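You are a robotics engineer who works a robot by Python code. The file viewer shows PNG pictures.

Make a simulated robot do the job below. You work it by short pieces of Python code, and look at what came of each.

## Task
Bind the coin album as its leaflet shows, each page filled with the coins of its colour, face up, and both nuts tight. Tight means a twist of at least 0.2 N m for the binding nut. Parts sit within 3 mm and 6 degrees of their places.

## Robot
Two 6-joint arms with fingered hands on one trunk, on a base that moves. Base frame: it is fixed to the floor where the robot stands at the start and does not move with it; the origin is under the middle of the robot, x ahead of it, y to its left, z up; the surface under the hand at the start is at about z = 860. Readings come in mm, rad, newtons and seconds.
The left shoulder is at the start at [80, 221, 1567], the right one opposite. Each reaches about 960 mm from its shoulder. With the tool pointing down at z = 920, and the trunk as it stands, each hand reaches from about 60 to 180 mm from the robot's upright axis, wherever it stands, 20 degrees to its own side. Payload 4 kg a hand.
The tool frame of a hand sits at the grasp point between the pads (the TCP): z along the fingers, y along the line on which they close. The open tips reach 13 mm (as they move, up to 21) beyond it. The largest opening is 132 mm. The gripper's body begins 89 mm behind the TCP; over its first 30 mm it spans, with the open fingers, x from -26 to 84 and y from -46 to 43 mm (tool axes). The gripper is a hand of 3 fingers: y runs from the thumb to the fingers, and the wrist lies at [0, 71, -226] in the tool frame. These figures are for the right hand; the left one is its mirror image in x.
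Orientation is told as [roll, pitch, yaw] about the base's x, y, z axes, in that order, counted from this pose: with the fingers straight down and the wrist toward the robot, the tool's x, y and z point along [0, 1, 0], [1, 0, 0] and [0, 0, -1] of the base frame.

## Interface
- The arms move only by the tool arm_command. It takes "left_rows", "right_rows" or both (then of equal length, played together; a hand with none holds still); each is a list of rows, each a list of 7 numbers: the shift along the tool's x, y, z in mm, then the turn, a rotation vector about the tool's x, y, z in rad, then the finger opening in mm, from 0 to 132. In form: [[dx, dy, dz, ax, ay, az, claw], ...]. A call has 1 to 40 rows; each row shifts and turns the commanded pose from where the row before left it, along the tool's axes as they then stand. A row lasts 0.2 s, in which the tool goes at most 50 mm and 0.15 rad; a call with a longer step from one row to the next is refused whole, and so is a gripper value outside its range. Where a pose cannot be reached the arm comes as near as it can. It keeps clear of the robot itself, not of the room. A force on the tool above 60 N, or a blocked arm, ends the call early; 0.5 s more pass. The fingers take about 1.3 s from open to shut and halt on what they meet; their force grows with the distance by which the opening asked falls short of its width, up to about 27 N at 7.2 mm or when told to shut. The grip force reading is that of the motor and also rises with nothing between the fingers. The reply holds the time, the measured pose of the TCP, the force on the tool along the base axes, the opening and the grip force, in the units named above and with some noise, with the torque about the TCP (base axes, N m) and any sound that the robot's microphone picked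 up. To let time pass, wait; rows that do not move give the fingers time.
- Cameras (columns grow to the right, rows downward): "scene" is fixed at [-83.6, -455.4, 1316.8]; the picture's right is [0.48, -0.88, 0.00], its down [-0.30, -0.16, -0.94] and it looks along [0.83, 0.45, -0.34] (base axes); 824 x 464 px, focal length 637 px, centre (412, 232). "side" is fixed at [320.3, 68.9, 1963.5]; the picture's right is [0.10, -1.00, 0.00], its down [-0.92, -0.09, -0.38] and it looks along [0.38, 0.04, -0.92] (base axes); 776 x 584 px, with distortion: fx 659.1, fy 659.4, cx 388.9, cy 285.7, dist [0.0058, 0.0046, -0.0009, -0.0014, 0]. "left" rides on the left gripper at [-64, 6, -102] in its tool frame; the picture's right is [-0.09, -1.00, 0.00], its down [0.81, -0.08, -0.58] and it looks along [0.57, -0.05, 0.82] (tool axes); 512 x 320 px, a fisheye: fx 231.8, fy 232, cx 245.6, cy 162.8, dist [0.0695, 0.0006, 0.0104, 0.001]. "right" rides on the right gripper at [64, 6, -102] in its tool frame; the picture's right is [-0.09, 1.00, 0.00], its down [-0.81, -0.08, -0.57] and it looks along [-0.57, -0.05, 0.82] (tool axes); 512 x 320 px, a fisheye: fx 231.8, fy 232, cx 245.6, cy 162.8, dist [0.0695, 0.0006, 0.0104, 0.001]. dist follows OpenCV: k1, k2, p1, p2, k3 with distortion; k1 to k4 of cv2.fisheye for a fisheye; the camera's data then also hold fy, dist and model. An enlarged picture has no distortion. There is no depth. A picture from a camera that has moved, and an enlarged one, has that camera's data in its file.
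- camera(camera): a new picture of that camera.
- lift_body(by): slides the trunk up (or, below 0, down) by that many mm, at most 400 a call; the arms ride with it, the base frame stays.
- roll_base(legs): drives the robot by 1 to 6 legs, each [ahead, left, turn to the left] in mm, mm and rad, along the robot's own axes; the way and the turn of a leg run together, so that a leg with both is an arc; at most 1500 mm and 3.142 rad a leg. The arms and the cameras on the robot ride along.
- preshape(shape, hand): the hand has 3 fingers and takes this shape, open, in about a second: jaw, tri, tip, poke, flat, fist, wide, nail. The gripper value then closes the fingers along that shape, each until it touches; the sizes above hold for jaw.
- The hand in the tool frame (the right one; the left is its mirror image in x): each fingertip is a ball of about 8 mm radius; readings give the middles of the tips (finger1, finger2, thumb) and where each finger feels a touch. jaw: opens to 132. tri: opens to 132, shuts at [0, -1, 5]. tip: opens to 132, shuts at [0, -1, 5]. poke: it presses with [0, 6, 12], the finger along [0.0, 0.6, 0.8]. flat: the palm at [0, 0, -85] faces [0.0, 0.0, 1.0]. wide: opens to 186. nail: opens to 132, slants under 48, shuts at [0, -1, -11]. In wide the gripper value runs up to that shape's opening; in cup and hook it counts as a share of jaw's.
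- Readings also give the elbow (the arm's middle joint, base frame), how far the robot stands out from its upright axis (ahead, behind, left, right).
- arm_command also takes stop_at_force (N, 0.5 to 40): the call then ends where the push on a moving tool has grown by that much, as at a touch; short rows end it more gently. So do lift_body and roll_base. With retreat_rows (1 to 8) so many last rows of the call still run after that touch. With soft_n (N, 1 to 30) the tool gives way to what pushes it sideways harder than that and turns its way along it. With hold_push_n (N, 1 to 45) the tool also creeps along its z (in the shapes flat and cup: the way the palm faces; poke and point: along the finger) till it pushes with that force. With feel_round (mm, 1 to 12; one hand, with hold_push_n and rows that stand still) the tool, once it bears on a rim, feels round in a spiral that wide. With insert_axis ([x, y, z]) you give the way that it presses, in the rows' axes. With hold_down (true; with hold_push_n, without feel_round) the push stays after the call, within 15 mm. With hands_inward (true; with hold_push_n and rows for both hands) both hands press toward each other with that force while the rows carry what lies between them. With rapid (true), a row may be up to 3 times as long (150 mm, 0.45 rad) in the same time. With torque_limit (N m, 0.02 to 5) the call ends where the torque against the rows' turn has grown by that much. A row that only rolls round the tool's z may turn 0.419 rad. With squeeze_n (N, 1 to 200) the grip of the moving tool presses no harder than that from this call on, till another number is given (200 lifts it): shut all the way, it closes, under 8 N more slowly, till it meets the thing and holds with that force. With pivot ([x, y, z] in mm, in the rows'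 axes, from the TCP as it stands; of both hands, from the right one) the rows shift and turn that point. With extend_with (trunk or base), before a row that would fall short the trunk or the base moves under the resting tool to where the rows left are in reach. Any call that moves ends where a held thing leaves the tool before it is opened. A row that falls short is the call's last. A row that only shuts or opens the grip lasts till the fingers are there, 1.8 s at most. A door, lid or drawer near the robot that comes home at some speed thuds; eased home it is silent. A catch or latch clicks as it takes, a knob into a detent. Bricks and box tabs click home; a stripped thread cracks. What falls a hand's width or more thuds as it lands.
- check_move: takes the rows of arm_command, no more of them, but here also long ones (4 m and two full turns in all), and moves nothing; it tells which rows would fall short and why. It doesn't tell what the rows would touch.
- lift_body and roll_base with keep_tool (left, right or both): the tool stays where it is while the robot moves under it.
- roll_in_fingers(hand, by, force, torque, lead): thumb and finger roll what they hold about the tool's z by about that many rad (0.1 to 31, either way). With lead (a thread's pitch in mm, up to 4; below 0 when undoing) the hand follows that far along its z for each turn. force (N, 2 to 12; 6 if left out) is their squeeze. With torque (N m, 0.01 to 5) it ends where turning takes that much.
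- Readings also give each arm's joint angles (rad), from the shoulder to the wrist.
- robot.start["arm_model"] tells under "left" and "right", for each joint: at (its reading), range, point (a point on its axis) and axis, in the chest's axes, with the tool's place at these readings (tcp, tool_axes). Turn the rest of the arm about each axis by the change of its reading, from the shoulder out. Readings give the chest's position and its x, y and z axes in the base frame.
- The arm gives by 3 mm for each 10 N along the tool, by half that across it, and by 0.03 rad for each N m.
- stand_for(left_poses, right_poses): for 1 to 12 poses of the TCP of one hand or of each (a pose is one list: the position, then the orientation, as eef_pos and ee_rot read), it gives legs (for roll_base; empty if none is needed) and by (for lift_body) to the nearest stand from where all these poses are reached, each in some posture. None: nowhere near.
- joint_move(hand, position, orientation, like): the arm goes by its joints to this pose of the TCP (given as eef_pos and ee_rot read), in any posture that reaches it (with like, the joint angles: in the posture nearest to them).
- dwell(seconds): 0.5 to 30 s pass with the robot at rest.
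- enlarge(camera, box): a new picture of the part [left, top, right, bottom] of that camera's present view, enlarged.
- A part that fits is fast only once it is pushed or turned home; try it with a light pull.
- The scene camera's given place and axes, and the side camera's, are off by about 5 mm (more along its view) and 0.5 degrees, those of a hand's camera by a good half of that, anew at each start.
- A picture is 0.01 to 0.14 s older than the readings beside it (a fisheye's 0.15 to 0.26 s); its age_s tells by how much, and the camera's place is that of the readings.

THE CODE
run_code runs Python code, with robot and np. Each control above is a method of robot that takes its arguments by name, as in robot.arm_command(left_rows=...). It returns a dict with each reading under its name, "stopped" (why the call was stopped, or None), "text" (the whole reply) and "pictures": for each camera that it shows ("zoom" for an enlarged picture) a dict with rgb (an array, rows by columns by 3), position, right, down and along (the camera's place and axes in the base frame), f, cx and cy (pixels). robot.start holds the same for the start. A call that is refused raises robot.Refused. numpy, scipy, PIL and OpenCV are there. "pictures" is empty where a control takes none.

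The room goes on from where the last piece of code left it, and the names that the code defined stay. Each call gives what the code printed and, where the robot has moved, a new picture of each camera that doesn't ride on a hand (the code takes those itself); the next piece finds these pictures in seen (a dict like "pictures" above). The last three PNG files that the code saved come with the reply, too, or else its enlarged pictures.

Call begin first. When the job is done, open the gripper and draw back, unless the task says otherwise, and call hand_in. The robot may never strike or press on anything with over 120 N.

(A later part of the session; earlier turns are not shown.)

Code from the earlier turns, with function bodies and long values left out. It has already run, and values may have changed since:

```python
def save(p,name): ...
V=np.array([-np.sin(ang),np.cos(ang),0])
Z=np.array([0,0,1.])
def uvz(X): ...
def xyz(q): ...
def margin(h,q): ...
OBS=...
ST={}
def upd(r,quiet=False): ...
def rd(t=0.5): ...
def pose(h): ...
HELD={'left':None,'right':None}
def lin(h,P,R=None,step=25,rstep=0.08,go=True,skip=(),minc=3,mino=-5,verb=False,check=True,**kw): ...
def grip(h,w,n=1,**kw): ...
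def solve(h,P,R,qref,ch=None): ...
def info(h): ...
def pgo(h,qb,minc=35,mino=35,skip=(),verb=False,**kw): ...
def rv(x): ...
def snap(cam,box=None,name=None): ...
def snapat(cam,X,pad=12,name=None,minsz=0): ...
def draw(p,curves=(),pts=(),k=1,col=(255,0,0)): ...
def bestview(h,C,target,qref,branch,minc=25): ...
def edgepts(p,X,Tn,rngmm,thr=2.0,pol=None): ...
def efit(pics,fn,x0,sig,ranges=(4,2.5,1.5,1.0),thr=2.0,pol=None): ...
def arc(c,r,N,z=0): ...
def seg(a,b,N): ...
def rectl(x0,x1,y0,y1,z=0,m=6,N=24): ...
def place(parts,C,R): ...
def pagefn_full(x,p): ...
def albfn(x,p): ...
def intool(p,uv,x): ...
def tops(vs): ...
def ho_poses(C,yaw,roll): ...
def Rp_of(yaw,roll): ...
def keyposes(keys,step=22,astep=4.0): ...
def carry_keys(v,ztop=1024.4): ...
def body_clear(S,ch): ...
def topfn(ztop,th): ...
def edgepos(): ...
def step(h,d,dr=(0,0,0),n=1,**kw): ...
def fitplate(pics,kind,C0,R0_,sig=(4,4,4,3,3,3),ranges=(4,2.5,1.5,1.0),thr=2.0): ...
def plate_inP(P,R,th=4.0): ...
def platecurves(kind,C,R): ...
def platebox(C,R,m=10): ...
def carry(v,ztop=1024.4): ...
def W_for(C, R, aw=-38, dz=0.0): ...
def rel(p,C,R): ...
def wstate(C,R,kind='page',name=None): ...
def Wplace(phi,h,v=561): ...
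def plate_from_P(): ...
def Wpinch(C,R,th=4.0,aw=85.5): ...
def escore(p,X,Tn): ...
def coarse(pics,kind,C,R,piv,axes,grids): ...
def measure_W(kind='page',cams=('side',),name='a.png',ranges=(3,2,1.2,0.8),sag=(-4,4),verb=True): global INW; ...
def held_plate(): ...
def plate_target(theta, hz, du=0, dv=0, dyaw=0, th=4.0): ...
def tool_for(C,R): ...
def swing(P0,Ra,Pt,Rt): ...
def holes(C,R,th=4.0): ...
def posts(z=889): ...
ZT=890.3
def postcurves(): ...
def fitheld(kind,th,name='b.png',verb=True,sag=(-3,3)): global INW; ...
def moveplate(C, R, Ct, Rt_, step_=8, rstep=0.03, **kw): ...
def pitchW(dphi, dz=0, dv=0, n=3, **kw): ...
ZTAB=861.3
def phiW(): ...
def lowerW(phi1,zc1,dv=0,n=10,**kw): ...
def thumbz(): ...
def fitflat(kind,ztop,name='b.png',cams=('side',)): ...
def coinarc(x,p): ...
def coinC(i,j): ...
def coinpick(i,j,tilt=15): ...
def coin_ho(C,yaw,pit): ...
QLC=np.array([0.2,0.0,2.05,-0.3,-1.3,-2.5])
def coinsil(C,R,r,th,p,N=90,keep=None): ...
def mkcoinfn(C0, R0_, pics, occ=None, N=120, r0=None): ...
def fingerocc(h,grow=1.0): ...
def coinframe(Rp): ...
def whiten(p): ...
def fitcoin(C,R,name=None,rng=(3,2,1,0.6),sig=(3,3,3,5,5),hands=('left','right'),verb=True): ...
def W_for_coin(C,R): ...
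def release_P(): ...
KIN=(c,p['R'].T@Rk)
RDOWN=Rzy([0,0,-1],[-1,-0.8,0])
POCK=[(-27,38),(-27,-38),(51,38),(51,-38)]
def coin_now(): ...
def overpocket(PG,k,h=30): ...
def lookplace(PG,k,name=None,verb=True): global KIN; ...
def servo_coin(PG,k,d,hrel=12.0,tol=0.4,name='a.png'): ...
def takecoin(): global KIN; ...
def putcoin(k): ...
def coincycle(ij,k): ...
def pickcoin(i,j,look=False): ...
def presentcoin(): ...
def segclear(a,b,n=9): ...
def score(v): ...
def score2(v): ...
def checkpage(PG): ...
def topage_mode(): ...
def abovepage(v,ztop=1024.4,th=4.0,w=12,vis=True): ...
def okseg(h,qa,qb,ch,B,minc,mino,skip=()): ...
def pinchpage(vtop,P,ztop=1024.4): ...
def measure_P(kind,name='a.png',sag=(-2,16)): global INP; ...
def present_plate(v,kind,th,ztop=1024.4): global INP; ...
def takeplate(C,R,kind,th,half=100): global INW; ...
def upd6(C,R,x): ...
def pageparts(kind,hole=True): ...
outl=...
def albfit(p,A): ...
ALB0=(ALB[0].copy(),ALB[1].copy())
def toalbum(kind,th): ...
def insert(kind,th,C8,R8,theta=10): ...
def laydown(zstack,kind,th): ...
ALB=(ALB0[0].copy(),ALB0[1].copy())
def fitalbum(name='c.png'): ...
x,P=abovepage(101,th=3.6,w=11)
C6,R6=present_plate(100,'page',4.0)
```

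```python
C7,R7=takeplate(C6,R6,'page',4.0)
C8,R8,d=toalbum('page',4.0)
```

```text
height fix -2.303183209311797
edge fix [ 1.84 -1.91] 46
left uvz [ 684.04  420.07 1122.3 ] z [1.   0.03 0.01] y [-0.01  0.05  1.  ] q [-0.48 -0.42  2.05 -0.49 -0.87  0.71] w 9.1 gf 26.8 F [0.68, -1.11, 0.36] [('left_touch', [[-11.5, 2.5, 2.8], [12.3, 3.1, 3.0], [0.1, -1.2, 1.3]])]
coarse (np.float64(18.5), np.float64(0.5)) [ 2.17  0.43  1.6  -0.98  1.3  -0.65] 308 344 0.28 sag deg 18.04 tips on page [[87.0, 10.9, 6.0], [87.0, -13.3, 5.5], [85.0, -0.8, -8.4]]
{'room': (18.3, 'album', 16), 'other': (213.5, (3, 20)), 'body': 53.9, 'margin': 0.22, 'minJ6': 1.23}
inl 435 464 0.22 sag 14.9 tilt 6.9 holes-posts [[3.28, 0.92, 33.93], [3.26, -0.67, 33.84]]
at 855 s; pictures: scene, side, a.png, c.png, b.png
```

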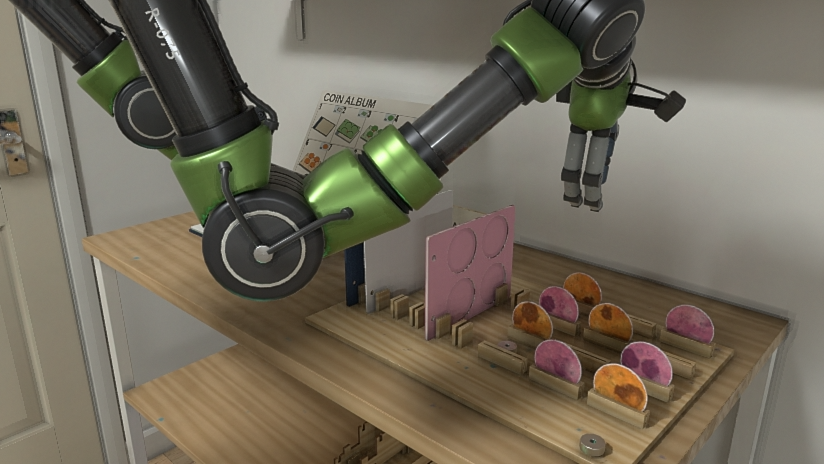

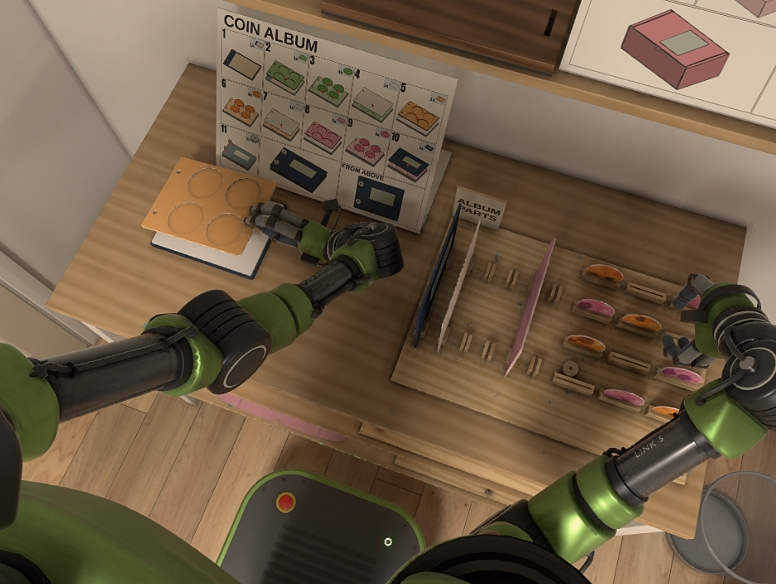

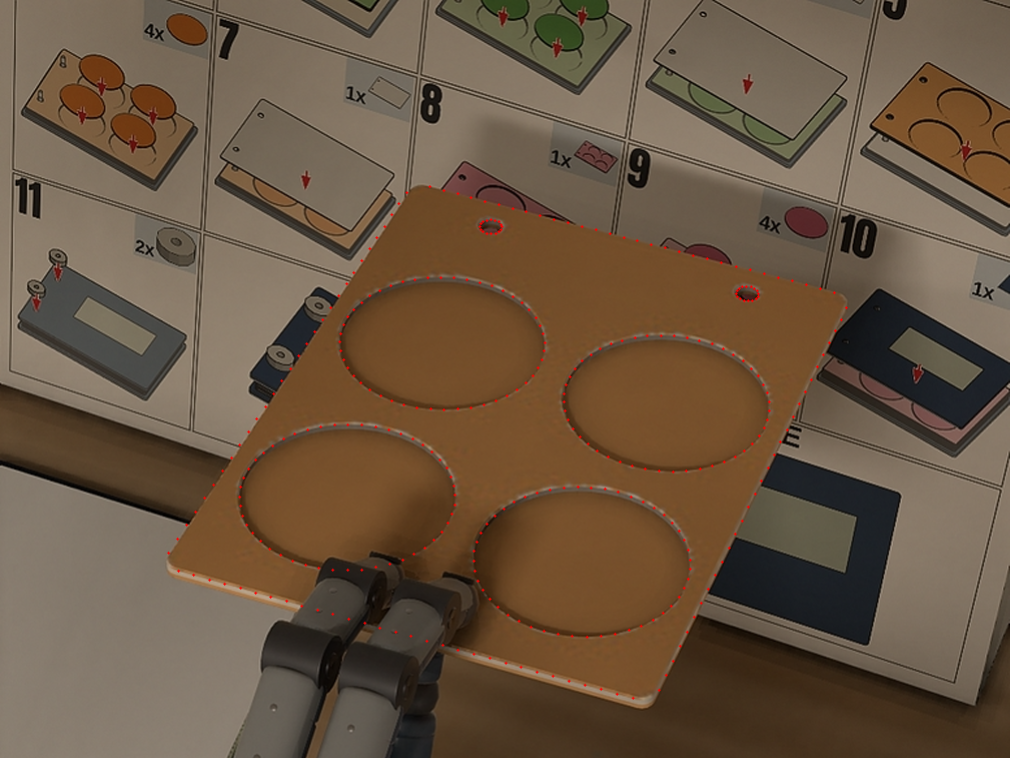

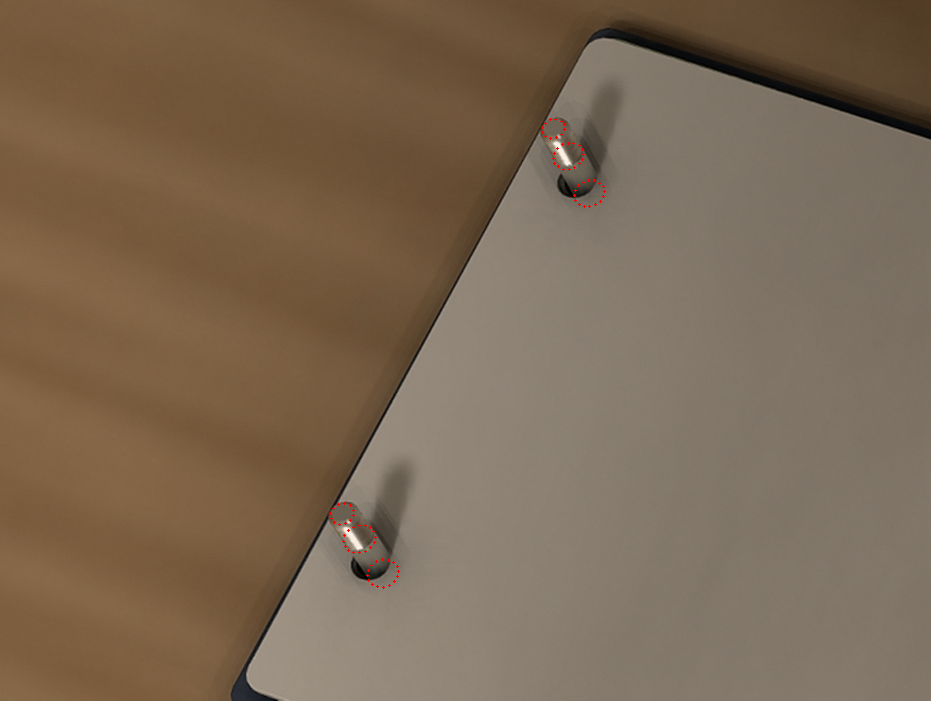

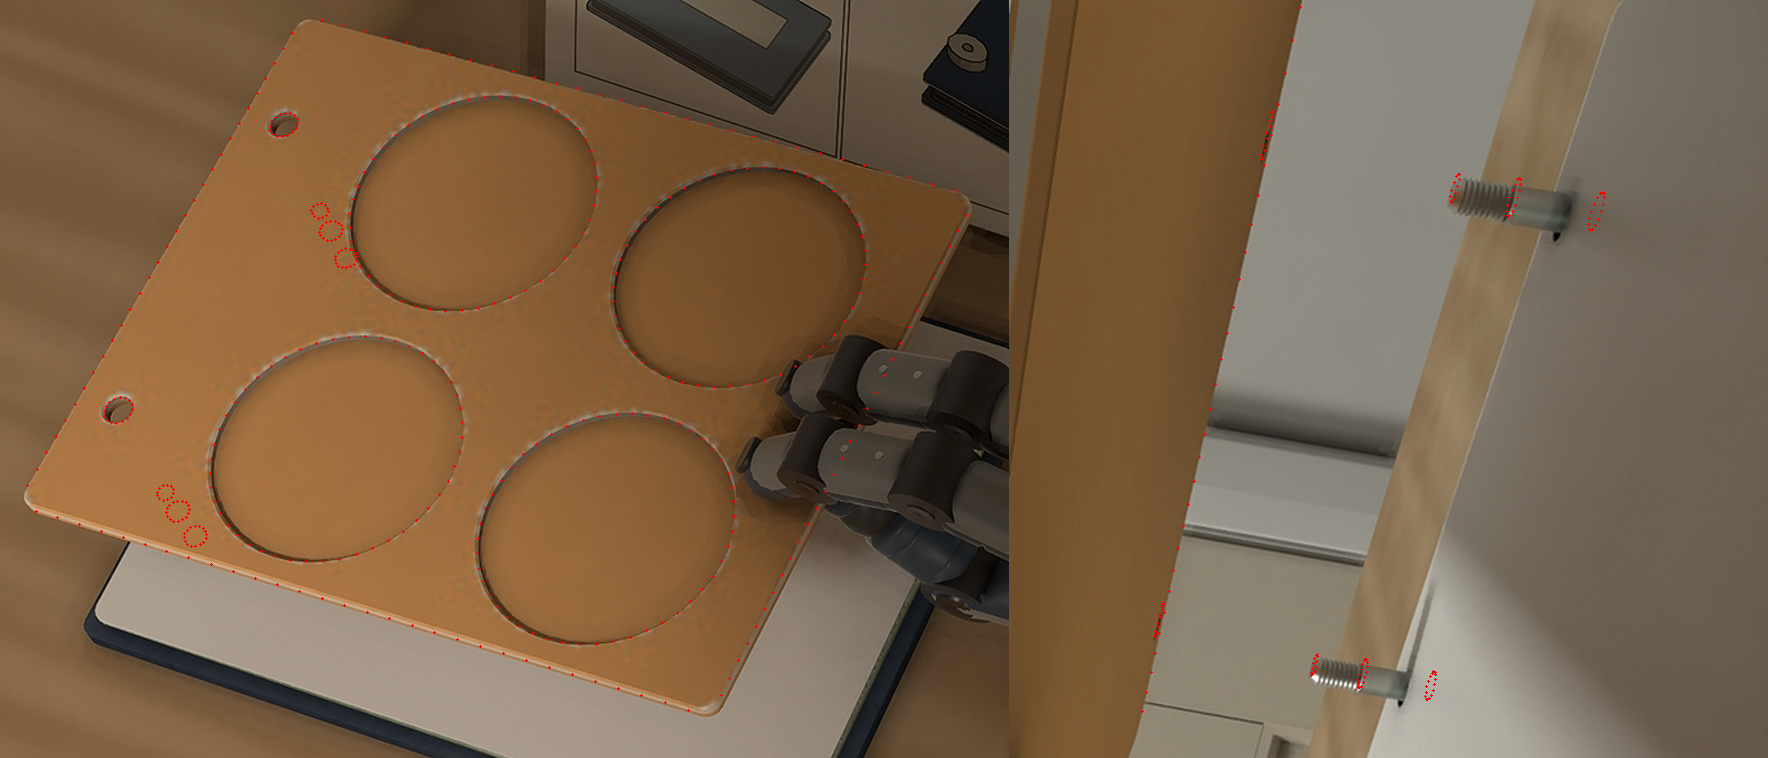

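```python
import inspect
rd()
info('left'); info('right')
print(ST['chest position'])
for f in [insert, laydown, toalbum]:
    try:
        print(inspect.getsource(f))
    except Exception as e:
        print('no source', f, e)
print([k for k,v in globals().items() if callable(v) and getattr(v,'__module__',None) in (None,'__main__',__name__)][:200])
```

```text
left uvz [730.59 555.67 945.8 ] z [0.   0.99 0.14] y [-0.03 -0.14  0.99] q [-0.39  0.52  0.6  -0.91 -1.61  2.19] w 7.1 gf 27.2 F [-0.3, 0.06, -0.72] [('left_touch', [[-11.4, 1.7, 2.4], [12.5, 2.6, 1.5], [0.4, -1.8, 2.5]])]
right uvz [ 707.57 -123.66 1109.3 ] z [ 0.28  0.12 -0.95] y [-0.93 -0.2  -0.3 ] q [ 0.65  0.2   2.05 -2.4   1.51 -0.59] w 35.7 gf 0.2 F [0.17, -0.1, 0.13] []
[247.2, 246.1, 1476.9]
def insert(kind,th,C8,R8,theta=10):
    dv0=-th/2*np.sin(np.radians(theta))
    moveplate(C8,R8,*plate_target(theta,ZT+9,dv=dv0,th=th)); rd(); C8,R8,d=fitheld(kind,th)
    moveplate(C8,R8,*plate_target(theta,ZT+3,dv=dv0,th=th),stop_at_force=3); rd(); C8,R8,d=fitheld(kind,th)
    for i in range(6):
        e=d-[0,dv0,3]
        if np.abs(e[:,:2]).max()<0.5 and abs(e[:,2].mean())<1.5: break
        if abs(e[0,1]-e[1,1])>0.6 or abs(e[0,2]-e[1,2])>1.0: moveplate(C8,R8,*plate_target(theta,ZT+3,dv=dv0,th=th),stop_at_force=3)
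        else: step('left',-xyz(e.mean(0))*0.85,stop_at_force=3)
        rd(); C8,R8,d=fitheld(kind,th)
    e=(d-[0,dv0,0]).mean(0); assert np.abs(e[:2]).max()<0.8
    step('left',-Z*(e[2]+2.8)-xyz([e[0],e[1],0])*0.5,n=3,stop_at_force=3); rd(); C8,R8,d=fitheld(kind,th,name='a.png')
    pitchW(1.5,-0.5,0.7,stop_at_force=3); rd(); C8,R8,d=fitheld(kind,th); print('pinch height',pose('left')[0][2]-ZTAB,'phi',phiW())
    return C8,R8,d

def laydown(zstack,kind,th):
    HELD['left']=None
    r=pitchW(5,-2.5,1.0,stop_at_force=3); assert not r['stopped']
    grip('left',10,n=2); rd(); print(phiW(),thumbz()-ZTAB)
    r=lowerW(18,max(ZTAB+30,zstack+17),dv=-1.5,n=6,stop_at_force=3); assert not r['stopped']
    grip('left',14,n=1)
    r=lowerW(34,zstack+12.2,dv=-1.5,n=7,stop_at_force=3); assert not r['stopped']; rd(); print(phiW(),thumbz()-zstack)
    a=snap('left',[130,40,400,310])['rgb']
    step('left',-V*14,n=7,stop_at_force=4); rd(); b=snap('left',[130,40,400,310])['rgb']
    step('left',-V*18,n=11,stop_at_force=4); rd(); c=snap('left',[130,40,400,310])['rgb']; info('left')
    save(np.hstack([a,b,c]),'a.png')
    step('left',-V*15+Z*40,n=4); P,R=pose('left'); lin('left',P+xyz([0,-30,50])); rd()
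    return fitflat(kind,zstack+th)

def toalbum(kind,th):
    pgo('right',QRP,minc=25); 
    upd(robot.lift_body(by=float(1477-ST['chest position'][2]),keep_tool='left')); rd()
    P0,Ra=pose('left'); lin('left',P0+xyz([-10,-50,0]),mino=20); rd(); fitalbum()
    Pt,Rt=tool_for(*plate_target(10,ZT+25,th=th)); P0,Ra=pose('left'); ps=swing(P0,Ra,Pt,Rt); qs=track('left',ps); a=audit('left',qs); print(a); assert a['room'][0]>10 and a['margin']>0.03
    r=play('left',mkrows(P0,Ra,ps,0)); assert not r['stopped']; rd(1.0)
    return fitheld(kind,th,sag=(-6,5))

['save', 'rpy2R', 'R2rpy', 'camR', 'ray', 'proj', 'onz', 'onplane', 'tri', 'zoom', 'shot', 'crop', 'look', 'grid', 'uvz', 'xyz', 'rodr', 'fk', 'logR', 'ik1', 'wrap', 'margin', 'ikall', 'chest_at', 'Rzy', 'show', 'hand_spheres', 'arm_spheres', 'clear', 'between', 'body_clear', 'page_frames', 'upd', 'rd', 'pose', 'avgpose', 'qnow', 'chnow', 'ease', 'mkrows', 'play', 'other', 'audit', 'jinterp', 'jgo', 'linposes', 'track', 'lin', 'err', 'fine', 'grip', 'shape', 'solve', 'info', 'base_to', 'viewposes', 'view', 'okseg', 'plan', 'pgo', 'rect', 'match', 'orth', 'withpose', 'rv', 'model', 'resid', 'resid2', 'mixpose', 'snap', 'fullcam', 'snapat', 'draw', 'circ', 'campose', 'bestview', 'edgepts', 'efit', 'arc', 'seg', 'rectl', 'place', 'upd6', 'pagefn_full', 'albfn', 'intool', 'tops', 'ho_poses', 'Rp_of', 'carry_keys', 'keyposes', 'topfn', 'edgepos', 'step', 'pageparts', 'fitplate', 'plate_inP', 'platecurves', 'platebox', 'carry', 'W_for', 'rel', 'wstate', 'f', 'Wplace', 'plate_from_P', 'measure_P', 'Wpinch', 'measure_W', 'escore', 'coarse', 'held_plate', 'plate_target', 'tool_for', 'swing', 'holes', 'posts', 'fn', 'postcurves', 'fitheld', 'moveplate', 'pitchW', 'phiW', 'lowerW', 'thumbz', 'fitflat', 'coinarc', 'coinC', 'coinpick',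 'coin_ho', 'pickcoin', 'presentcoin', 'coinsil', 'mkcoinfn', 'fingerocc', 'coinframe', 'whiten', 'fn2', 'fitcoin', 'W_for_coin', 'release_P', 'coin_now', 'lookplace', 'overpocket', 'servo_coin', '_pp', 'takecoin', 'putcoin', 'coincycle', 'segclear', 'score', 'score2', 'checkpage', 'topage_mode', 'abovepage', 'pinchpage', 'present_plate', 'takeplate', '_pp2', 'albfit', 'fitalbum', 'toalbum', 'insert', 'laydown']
at 855 s; pictures: scene, side
```

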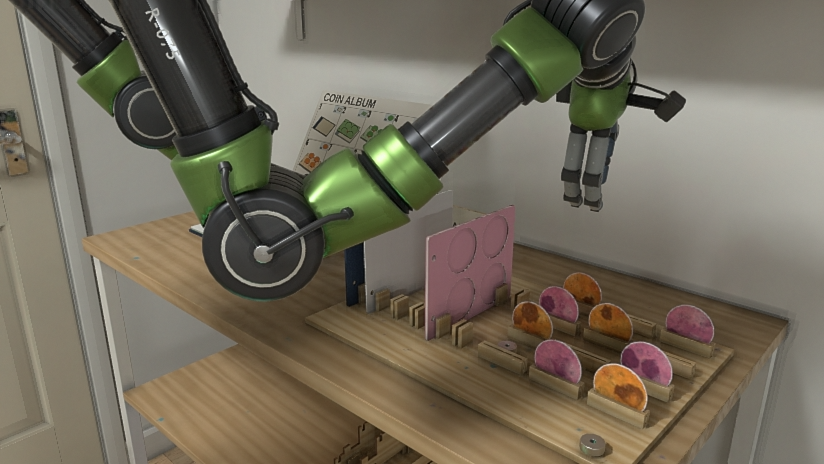

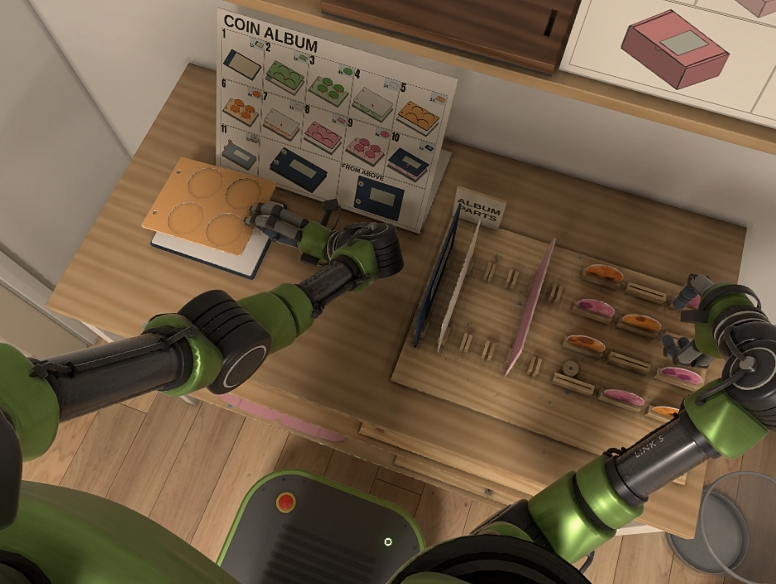

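```python
C8,R8,d=insert('page',4.0,C8,R8,theta=10.8); info('left')
```

```text
inl 441 464 0.23 sag 14.8 tilt 10.7 holes-posts [[-0.04, -0.4, 8.39], [-0.04, -0.05, 8.69]]
inl 436 464 0.27 sag 14.5 tilt 10.6 holes-posts [[-2.56, -0.92, 3.28], [-2.58, 0.6, 3.95]]
inl 436 464 0.25 sag 14.7 tilt 10.9 holes-posts [[-0.09, -0.63, 2.24], [-0.09, -0.7, 2.25]]
inl 434 464 0.27 sag 14.6 tilt 10.9 holes-posts [[0.1, -0.49, -2.42], [0.1, -0.54, -2.39]]
inl 410 464 0.28 sag 14.7 tilt 12.5 holes-posts [[0.58, -0.8, -6.83], [0.58, -1.02, -7.25]]
pinch height 60.10000000000002 phi -2.1689482706188348
left uvz [731.15 558.71 921.4 ] z [0.   1.   0.04] y [-0.03 -0.04  1.  ] q [-0.38  0.5   0.62 -0.83 -1.55  2.17] w 7.7 gf 26.5 F [-0.34, -0.41, -0.34] [('left_touch', [[-10.8, 2.7, 1.2], [12.2, 3.0, 1.8], [-0.4, -1.7, 3.5]])]
at 863 s; pictures: scene, side, a.png, b.png
```

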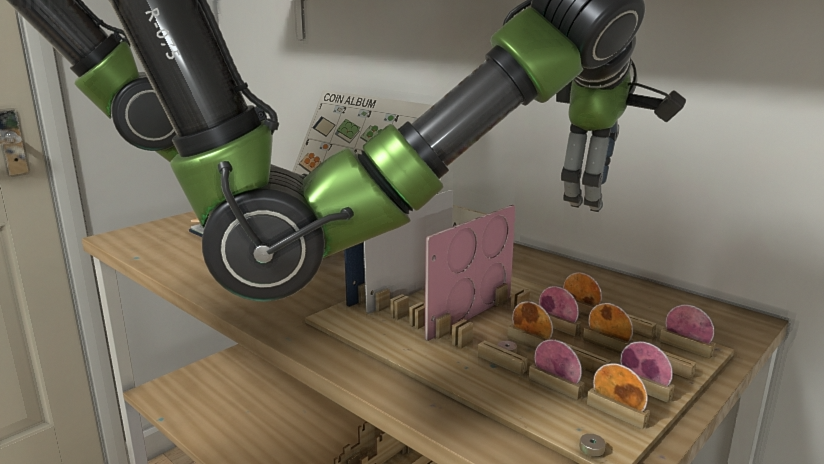

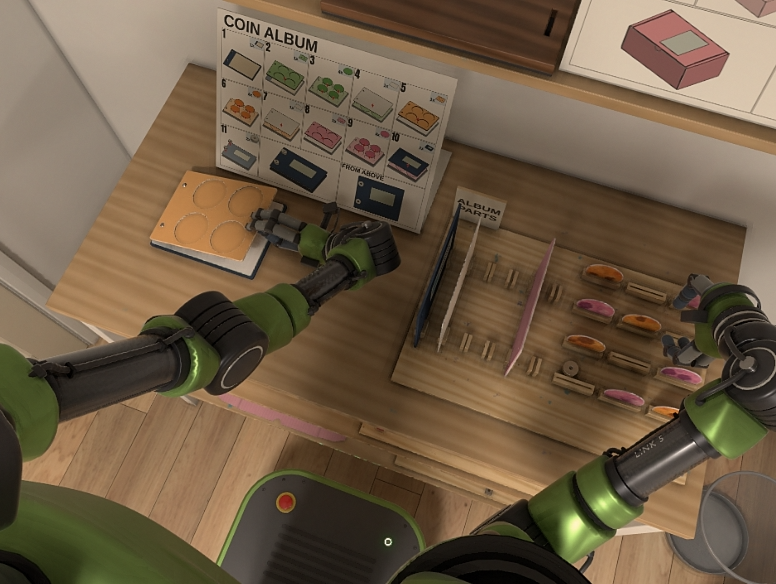

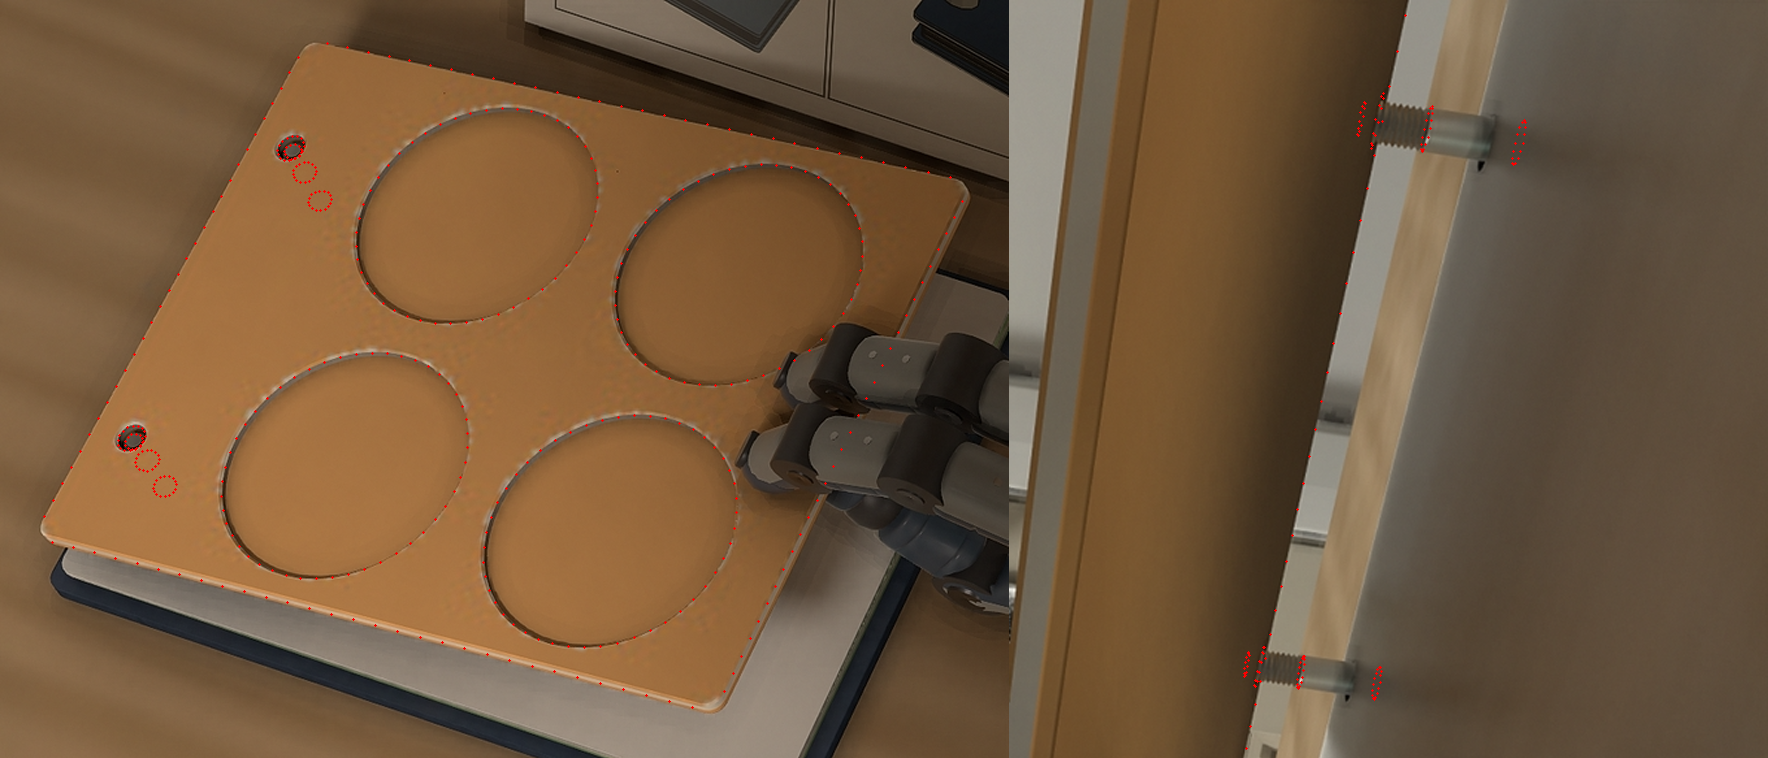

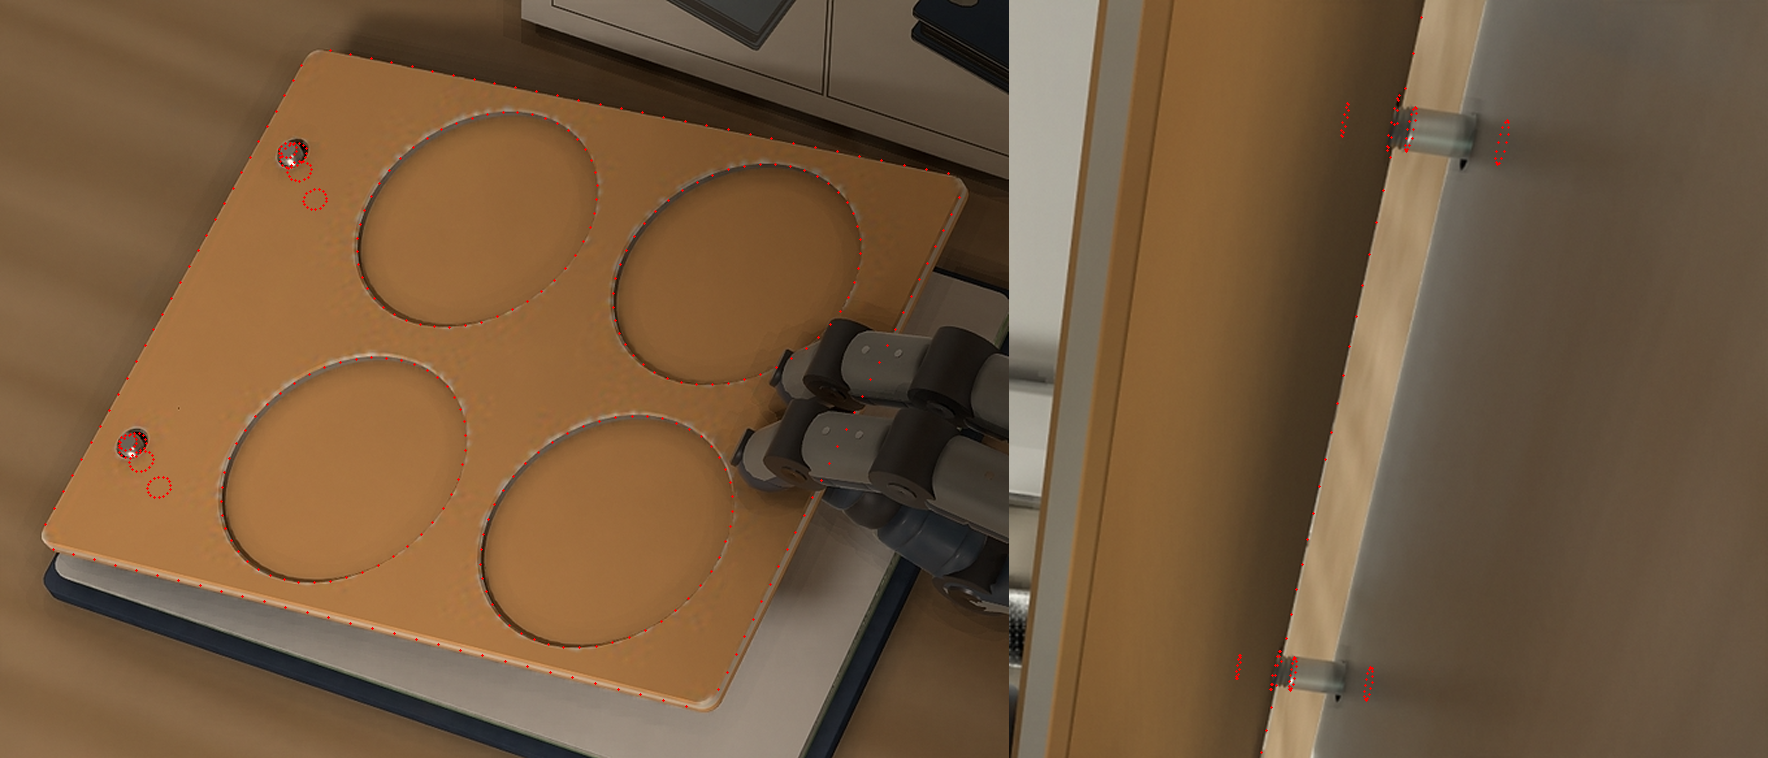

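```python
CO,RO=laydown(870.3,'page',4.0); print(uvz(CO)); info('left')
```

```text
2.76392697565489 44.005801154545
33.99261720495937 11.542002689857213
left uvz [730.16 533.48 896.8 ] z [ 0.    0.83 -0.56] y [-0.02  0.56  0.83] q [-0.28  0.3   1.24 -0.27 -1.6   1.86] w 13.7 gf 0.1 F [0.36, -0.36, -0.02] []
flat [-2.47 -1.74  0.16  0.49  0.11 -1.44] 83 344 0.28
[729.64 645.65 874.46]
left uvz [731.28 488.98 987.5 ] z [ 0.    0.83 -0.56] y [-0.02  0.56  0.83] q [-0.36  0.34  1.45 -0.28 -1.86  1.88] w 13.7 gf 0.0 F [0.0, 0.01, 0.24] []
at 879 s; pictures: scene, side, a.png, b.png
```

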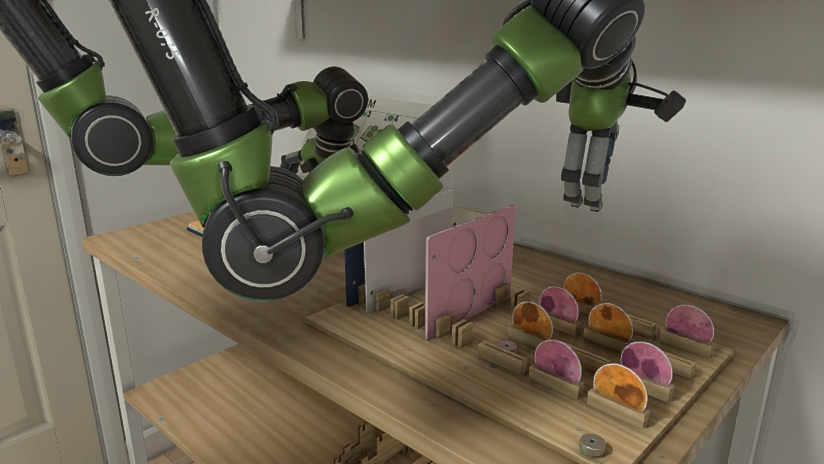

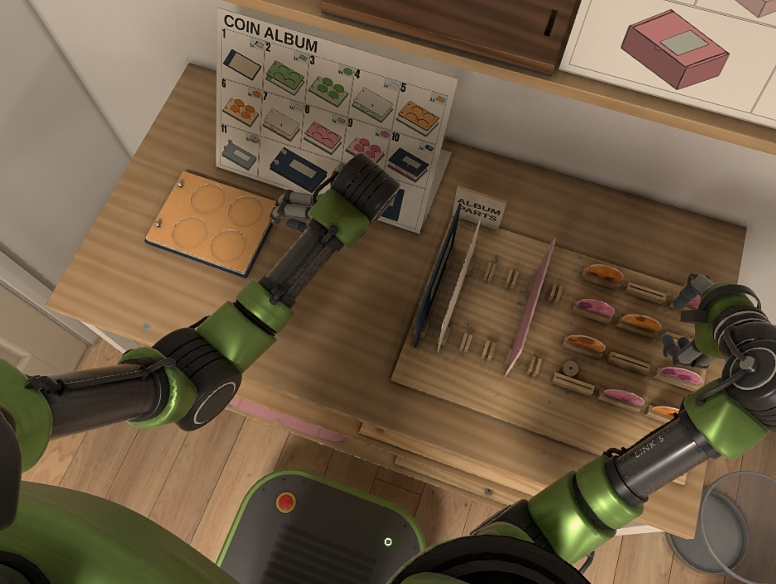

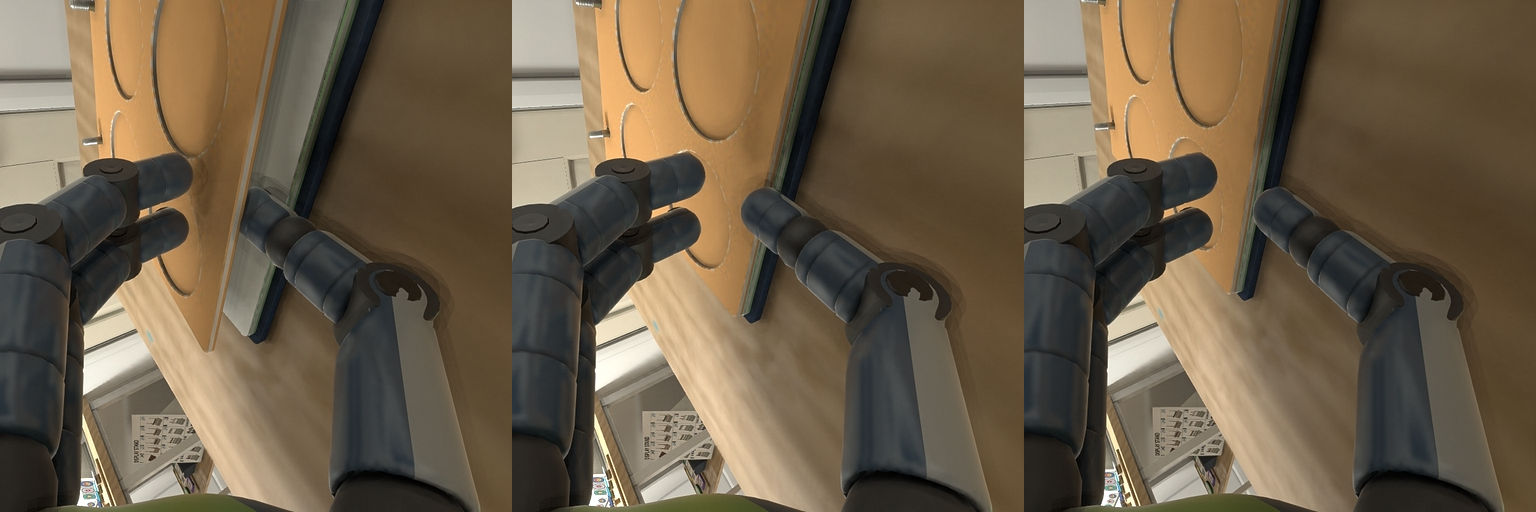

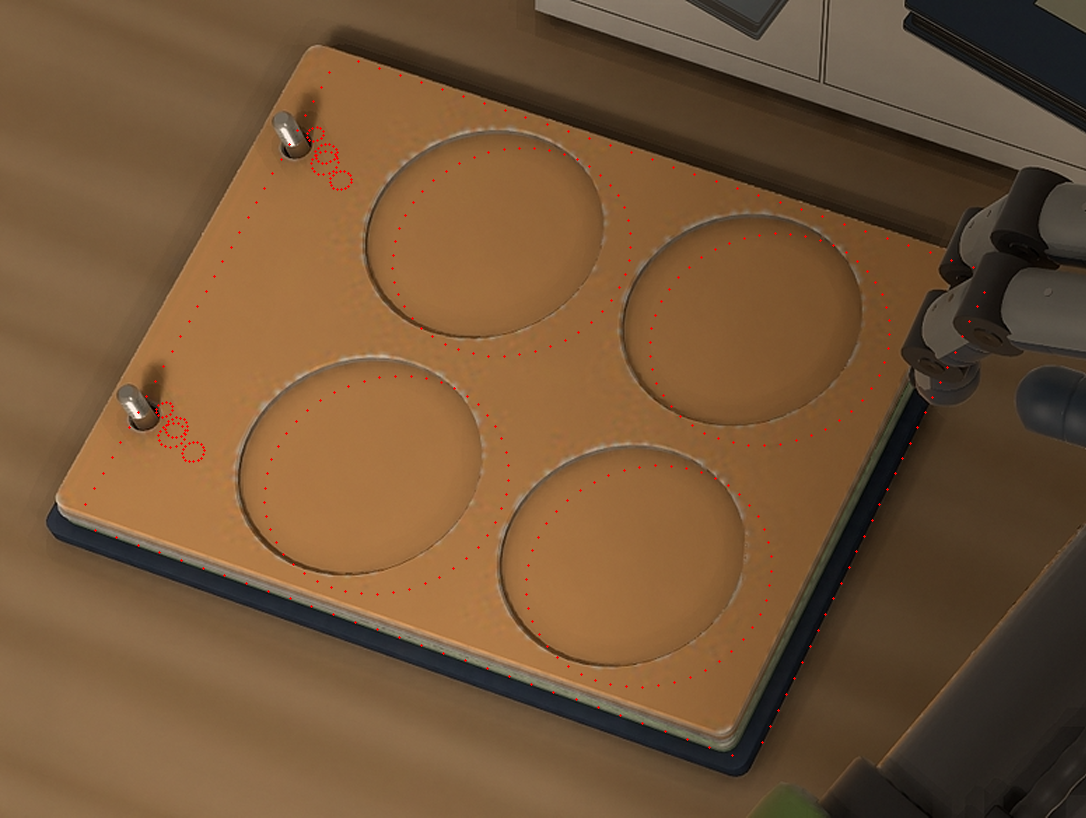

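```python
P,R=pose('left'); lin('left',P+xyz([-20,-50,30])); rd()
C=ALB[0].copy(); C[2]=873.8
p=snapat('side',platebox(C+V*10,ALB[1],14),2)
parts=pageparts('page')
best=max((escore(p,*place(parts,*upd6(C,ALB[1],[a,t,0,0,0,y]))),a,t,y) for a in np.arange(-16,4,1.5) for t in np.arange(-6,6.1,1.5) for y in (-3,-1.5,0,1.5,3))
print(best)
C1,R1=upd6(C,ALB[1],[best[1],best[2],0,0,0,best[3]])
CO,RO,x,inf=fitplate([p],'page',C1,R1,sig=(4,4,0.05,0.01,0.01,3),ranges=(2.5,1.5,0.8)); print(uvz(CO),x,inf['inl'],inf['n'],inf['med'])
print(uvz(ALB[0]), np.degrees(np.arctan2(*uvz(ALB[1][:,1])[[1,0]])), np.degrees(np.arctan2(*uvz(RO[:,1])[[1,0]])))
save(draw(p,platecurves('page',CO,RO),k=1.4),'b.png')
print({k:v for k,v in OBS.items()})
```

```text
(np.float64(2.8131919552063027), np.float64(-11.5), np.float64(1.5), -1.5)
[732.55 655.38 873.81] [-0.69 -0.34  0.01 -0.    0.    0.7 ] 331 344 0.45
[731.38 643.18 865.6 ] 1.0799257011433297e-16 -0.45761016377638747
{'table': ([478, -295, 700], [1060, 863, 863]), 'tray': ([553, -260, 860], [885, 240, 873]), 'pages': ([620, 55, 860], [828, 225, 1032]), 'coins': ([640, -245, 860], [862, -15, 938]), 'shelf': ([835, -600, 1315], [1100, 1000, 1700]), 'wall': ([1060, -900, 0], [1200, 1200, 2500]), 'sign': ([870, 130, 860], [930, 230, 940]), 'album': ([643, 530, 860], [816, 748, 872]), 'posts': ([680, 725, 860], [783, 738, 891]), 'leaf0': ([840, 275, 860], [1030, 705, 894]), 'leaf1': ([858, 275, 860], [1030, 705, 928]), 'leaf2': ([876, 275, 860], [1030, 705, 962]), 'leaf3': ([894, 275, 860], [1030, 705, 996]), 'leaf4': ([912, 275, 860], [1030, 705, 1030]), 'leaf5': ([930, 275, 860], [1030, 705, 1064]), 'leaf6': ([948, 275, 860], [1030, 705, 1098]), 'leaf7': ([966, 275, 860], [1030, 705, 1132]), 'blocks': ([650, 8, 860], [815, 35, 908])}
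at 880 s; pictures: scene, side, b.png
```

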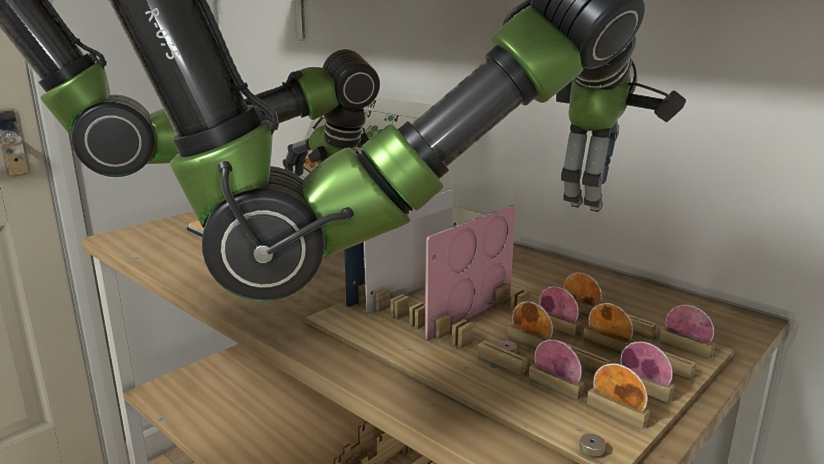

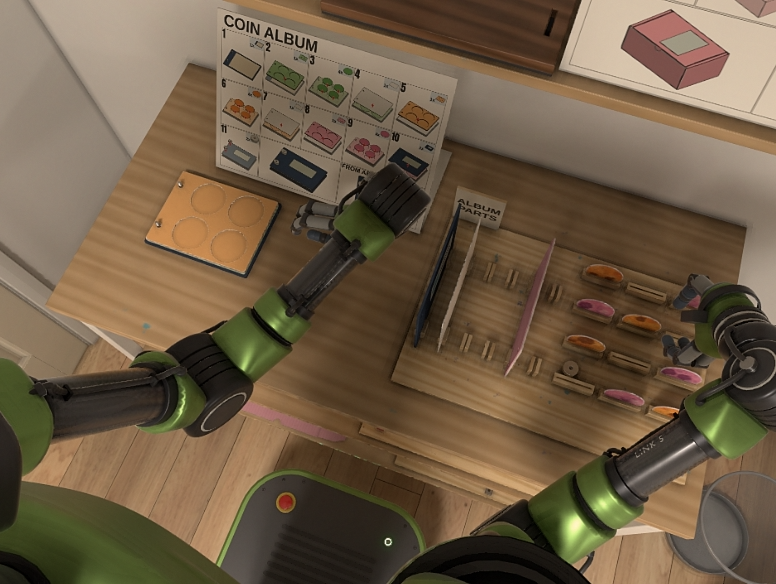

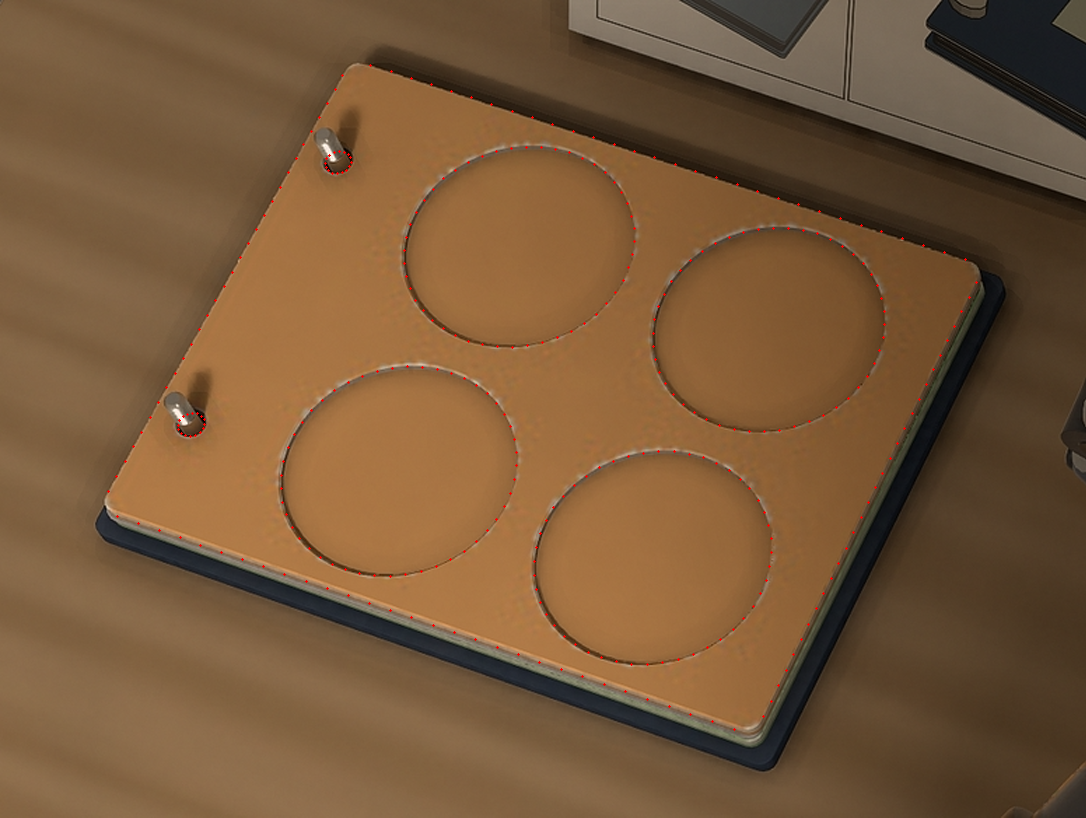

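```python
A1=(np.r_[CO[:2],ALB[0][2]],RO)
A2,inf=albfit(p,A1); print(uvz(A2[0]),np.degrees(np.arctan2(*uvz(A2[1][:,1])[[1,0]])),inf['inl'],inf['n'],inf['med'])
A0chk=ALB; ALB=A2
print(uvz(posts(ZT)))
save(draw(p,[place(outl,*ALB)[0]]+postcurves(),k=1.4),'b.png')
def setobs(top):
    c=uvz(ALB[0]); OBS['album']=([c[0]-86,c[1]-110,860],[c[0]+86,c[1]+106,top+2]); x=uvz(posts()); OBS['posts']=([x[:,0].min()-6,x[:,1].min()-6,860],[x[:,0].max()+6,x[:,1].max()+6,891])
setobs(873.8)
upd(robot.lift_body(by=float(1498-ST['chest position'][2]))); rd(); info('left')
grip('left',80); pgo('left',QLC,verb=True); rd(); info('left')
PG=(CO-Z*0.6,RO); FILLED=[]
for k in range(4):
    K=PG[0]+PG[1]@np.array([*POCK[k],0]); P=K+Z*12-RDOWN@KIN[0]
    q=solve('left',P,RDOWN,QLC); print(k,uvz(K),np.round(q,2),margin('left',q) if True else '')
```

```text
[732.79 656.12 865.6 ] -0.5112743909986532 127 200 0.44
[[688.58 744.52 890.3 ]
 [778.58 743.72 890.3 ]]
left uvz [ 710.68  437.8  1038.2 ] z [ 0.    0.83 -0.56] y [-0.02  0.56  0.83] q [-0.47  0.36  1.51 -0.28 -1.97  1.96] w 13.7 gf 0.0 F [-0.14, 0.06, 0.34] []
jgo left 46 {'room': (51.6, 'leaf5', 10), 'other': (298.8, (22, 20)), 'body': 82.8, 'margin': 0.05, 'minJ6': 1.3}
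left uvz [ 705.91  625.34 1031.9 ] z [ 0.2  -0.07 -0.98] y [-0.69 -0.72 -0.09] q [ 0.2   0.    2.05 -0.3  -1.29 -2.5 ] w 80.0 gf 0.0 F [0.06, -0.04, -0.27] []
0 [770.77 682.07 873.21] [ 0.25  0.26  1.33 -0.33 -0.97 -2.61] [1.62 1.41 1.24 2.53 1.04 0.39]
1 [694.77 682.68 873.21] [ 0.3   0.06  1.59 -0.29 -1.01 -2.69] [1.57 1.21 0.97 2.58 1.   0.31]
2 [770.14 604.07 873.21] [ 0.09  0.22  1.38 -0.43 -1.04 -2.44] [1.78 1.37 1.18 2.43 0.97 0.56]
3 [694.15 604.68 873.21] [ 0.1   0.01  1.64 -0.41 -1.08 -2.48] [1.76 1.17 0.92 2.45 0.93 0.52]
at 894 s; pictures: scene, side, b.png
```

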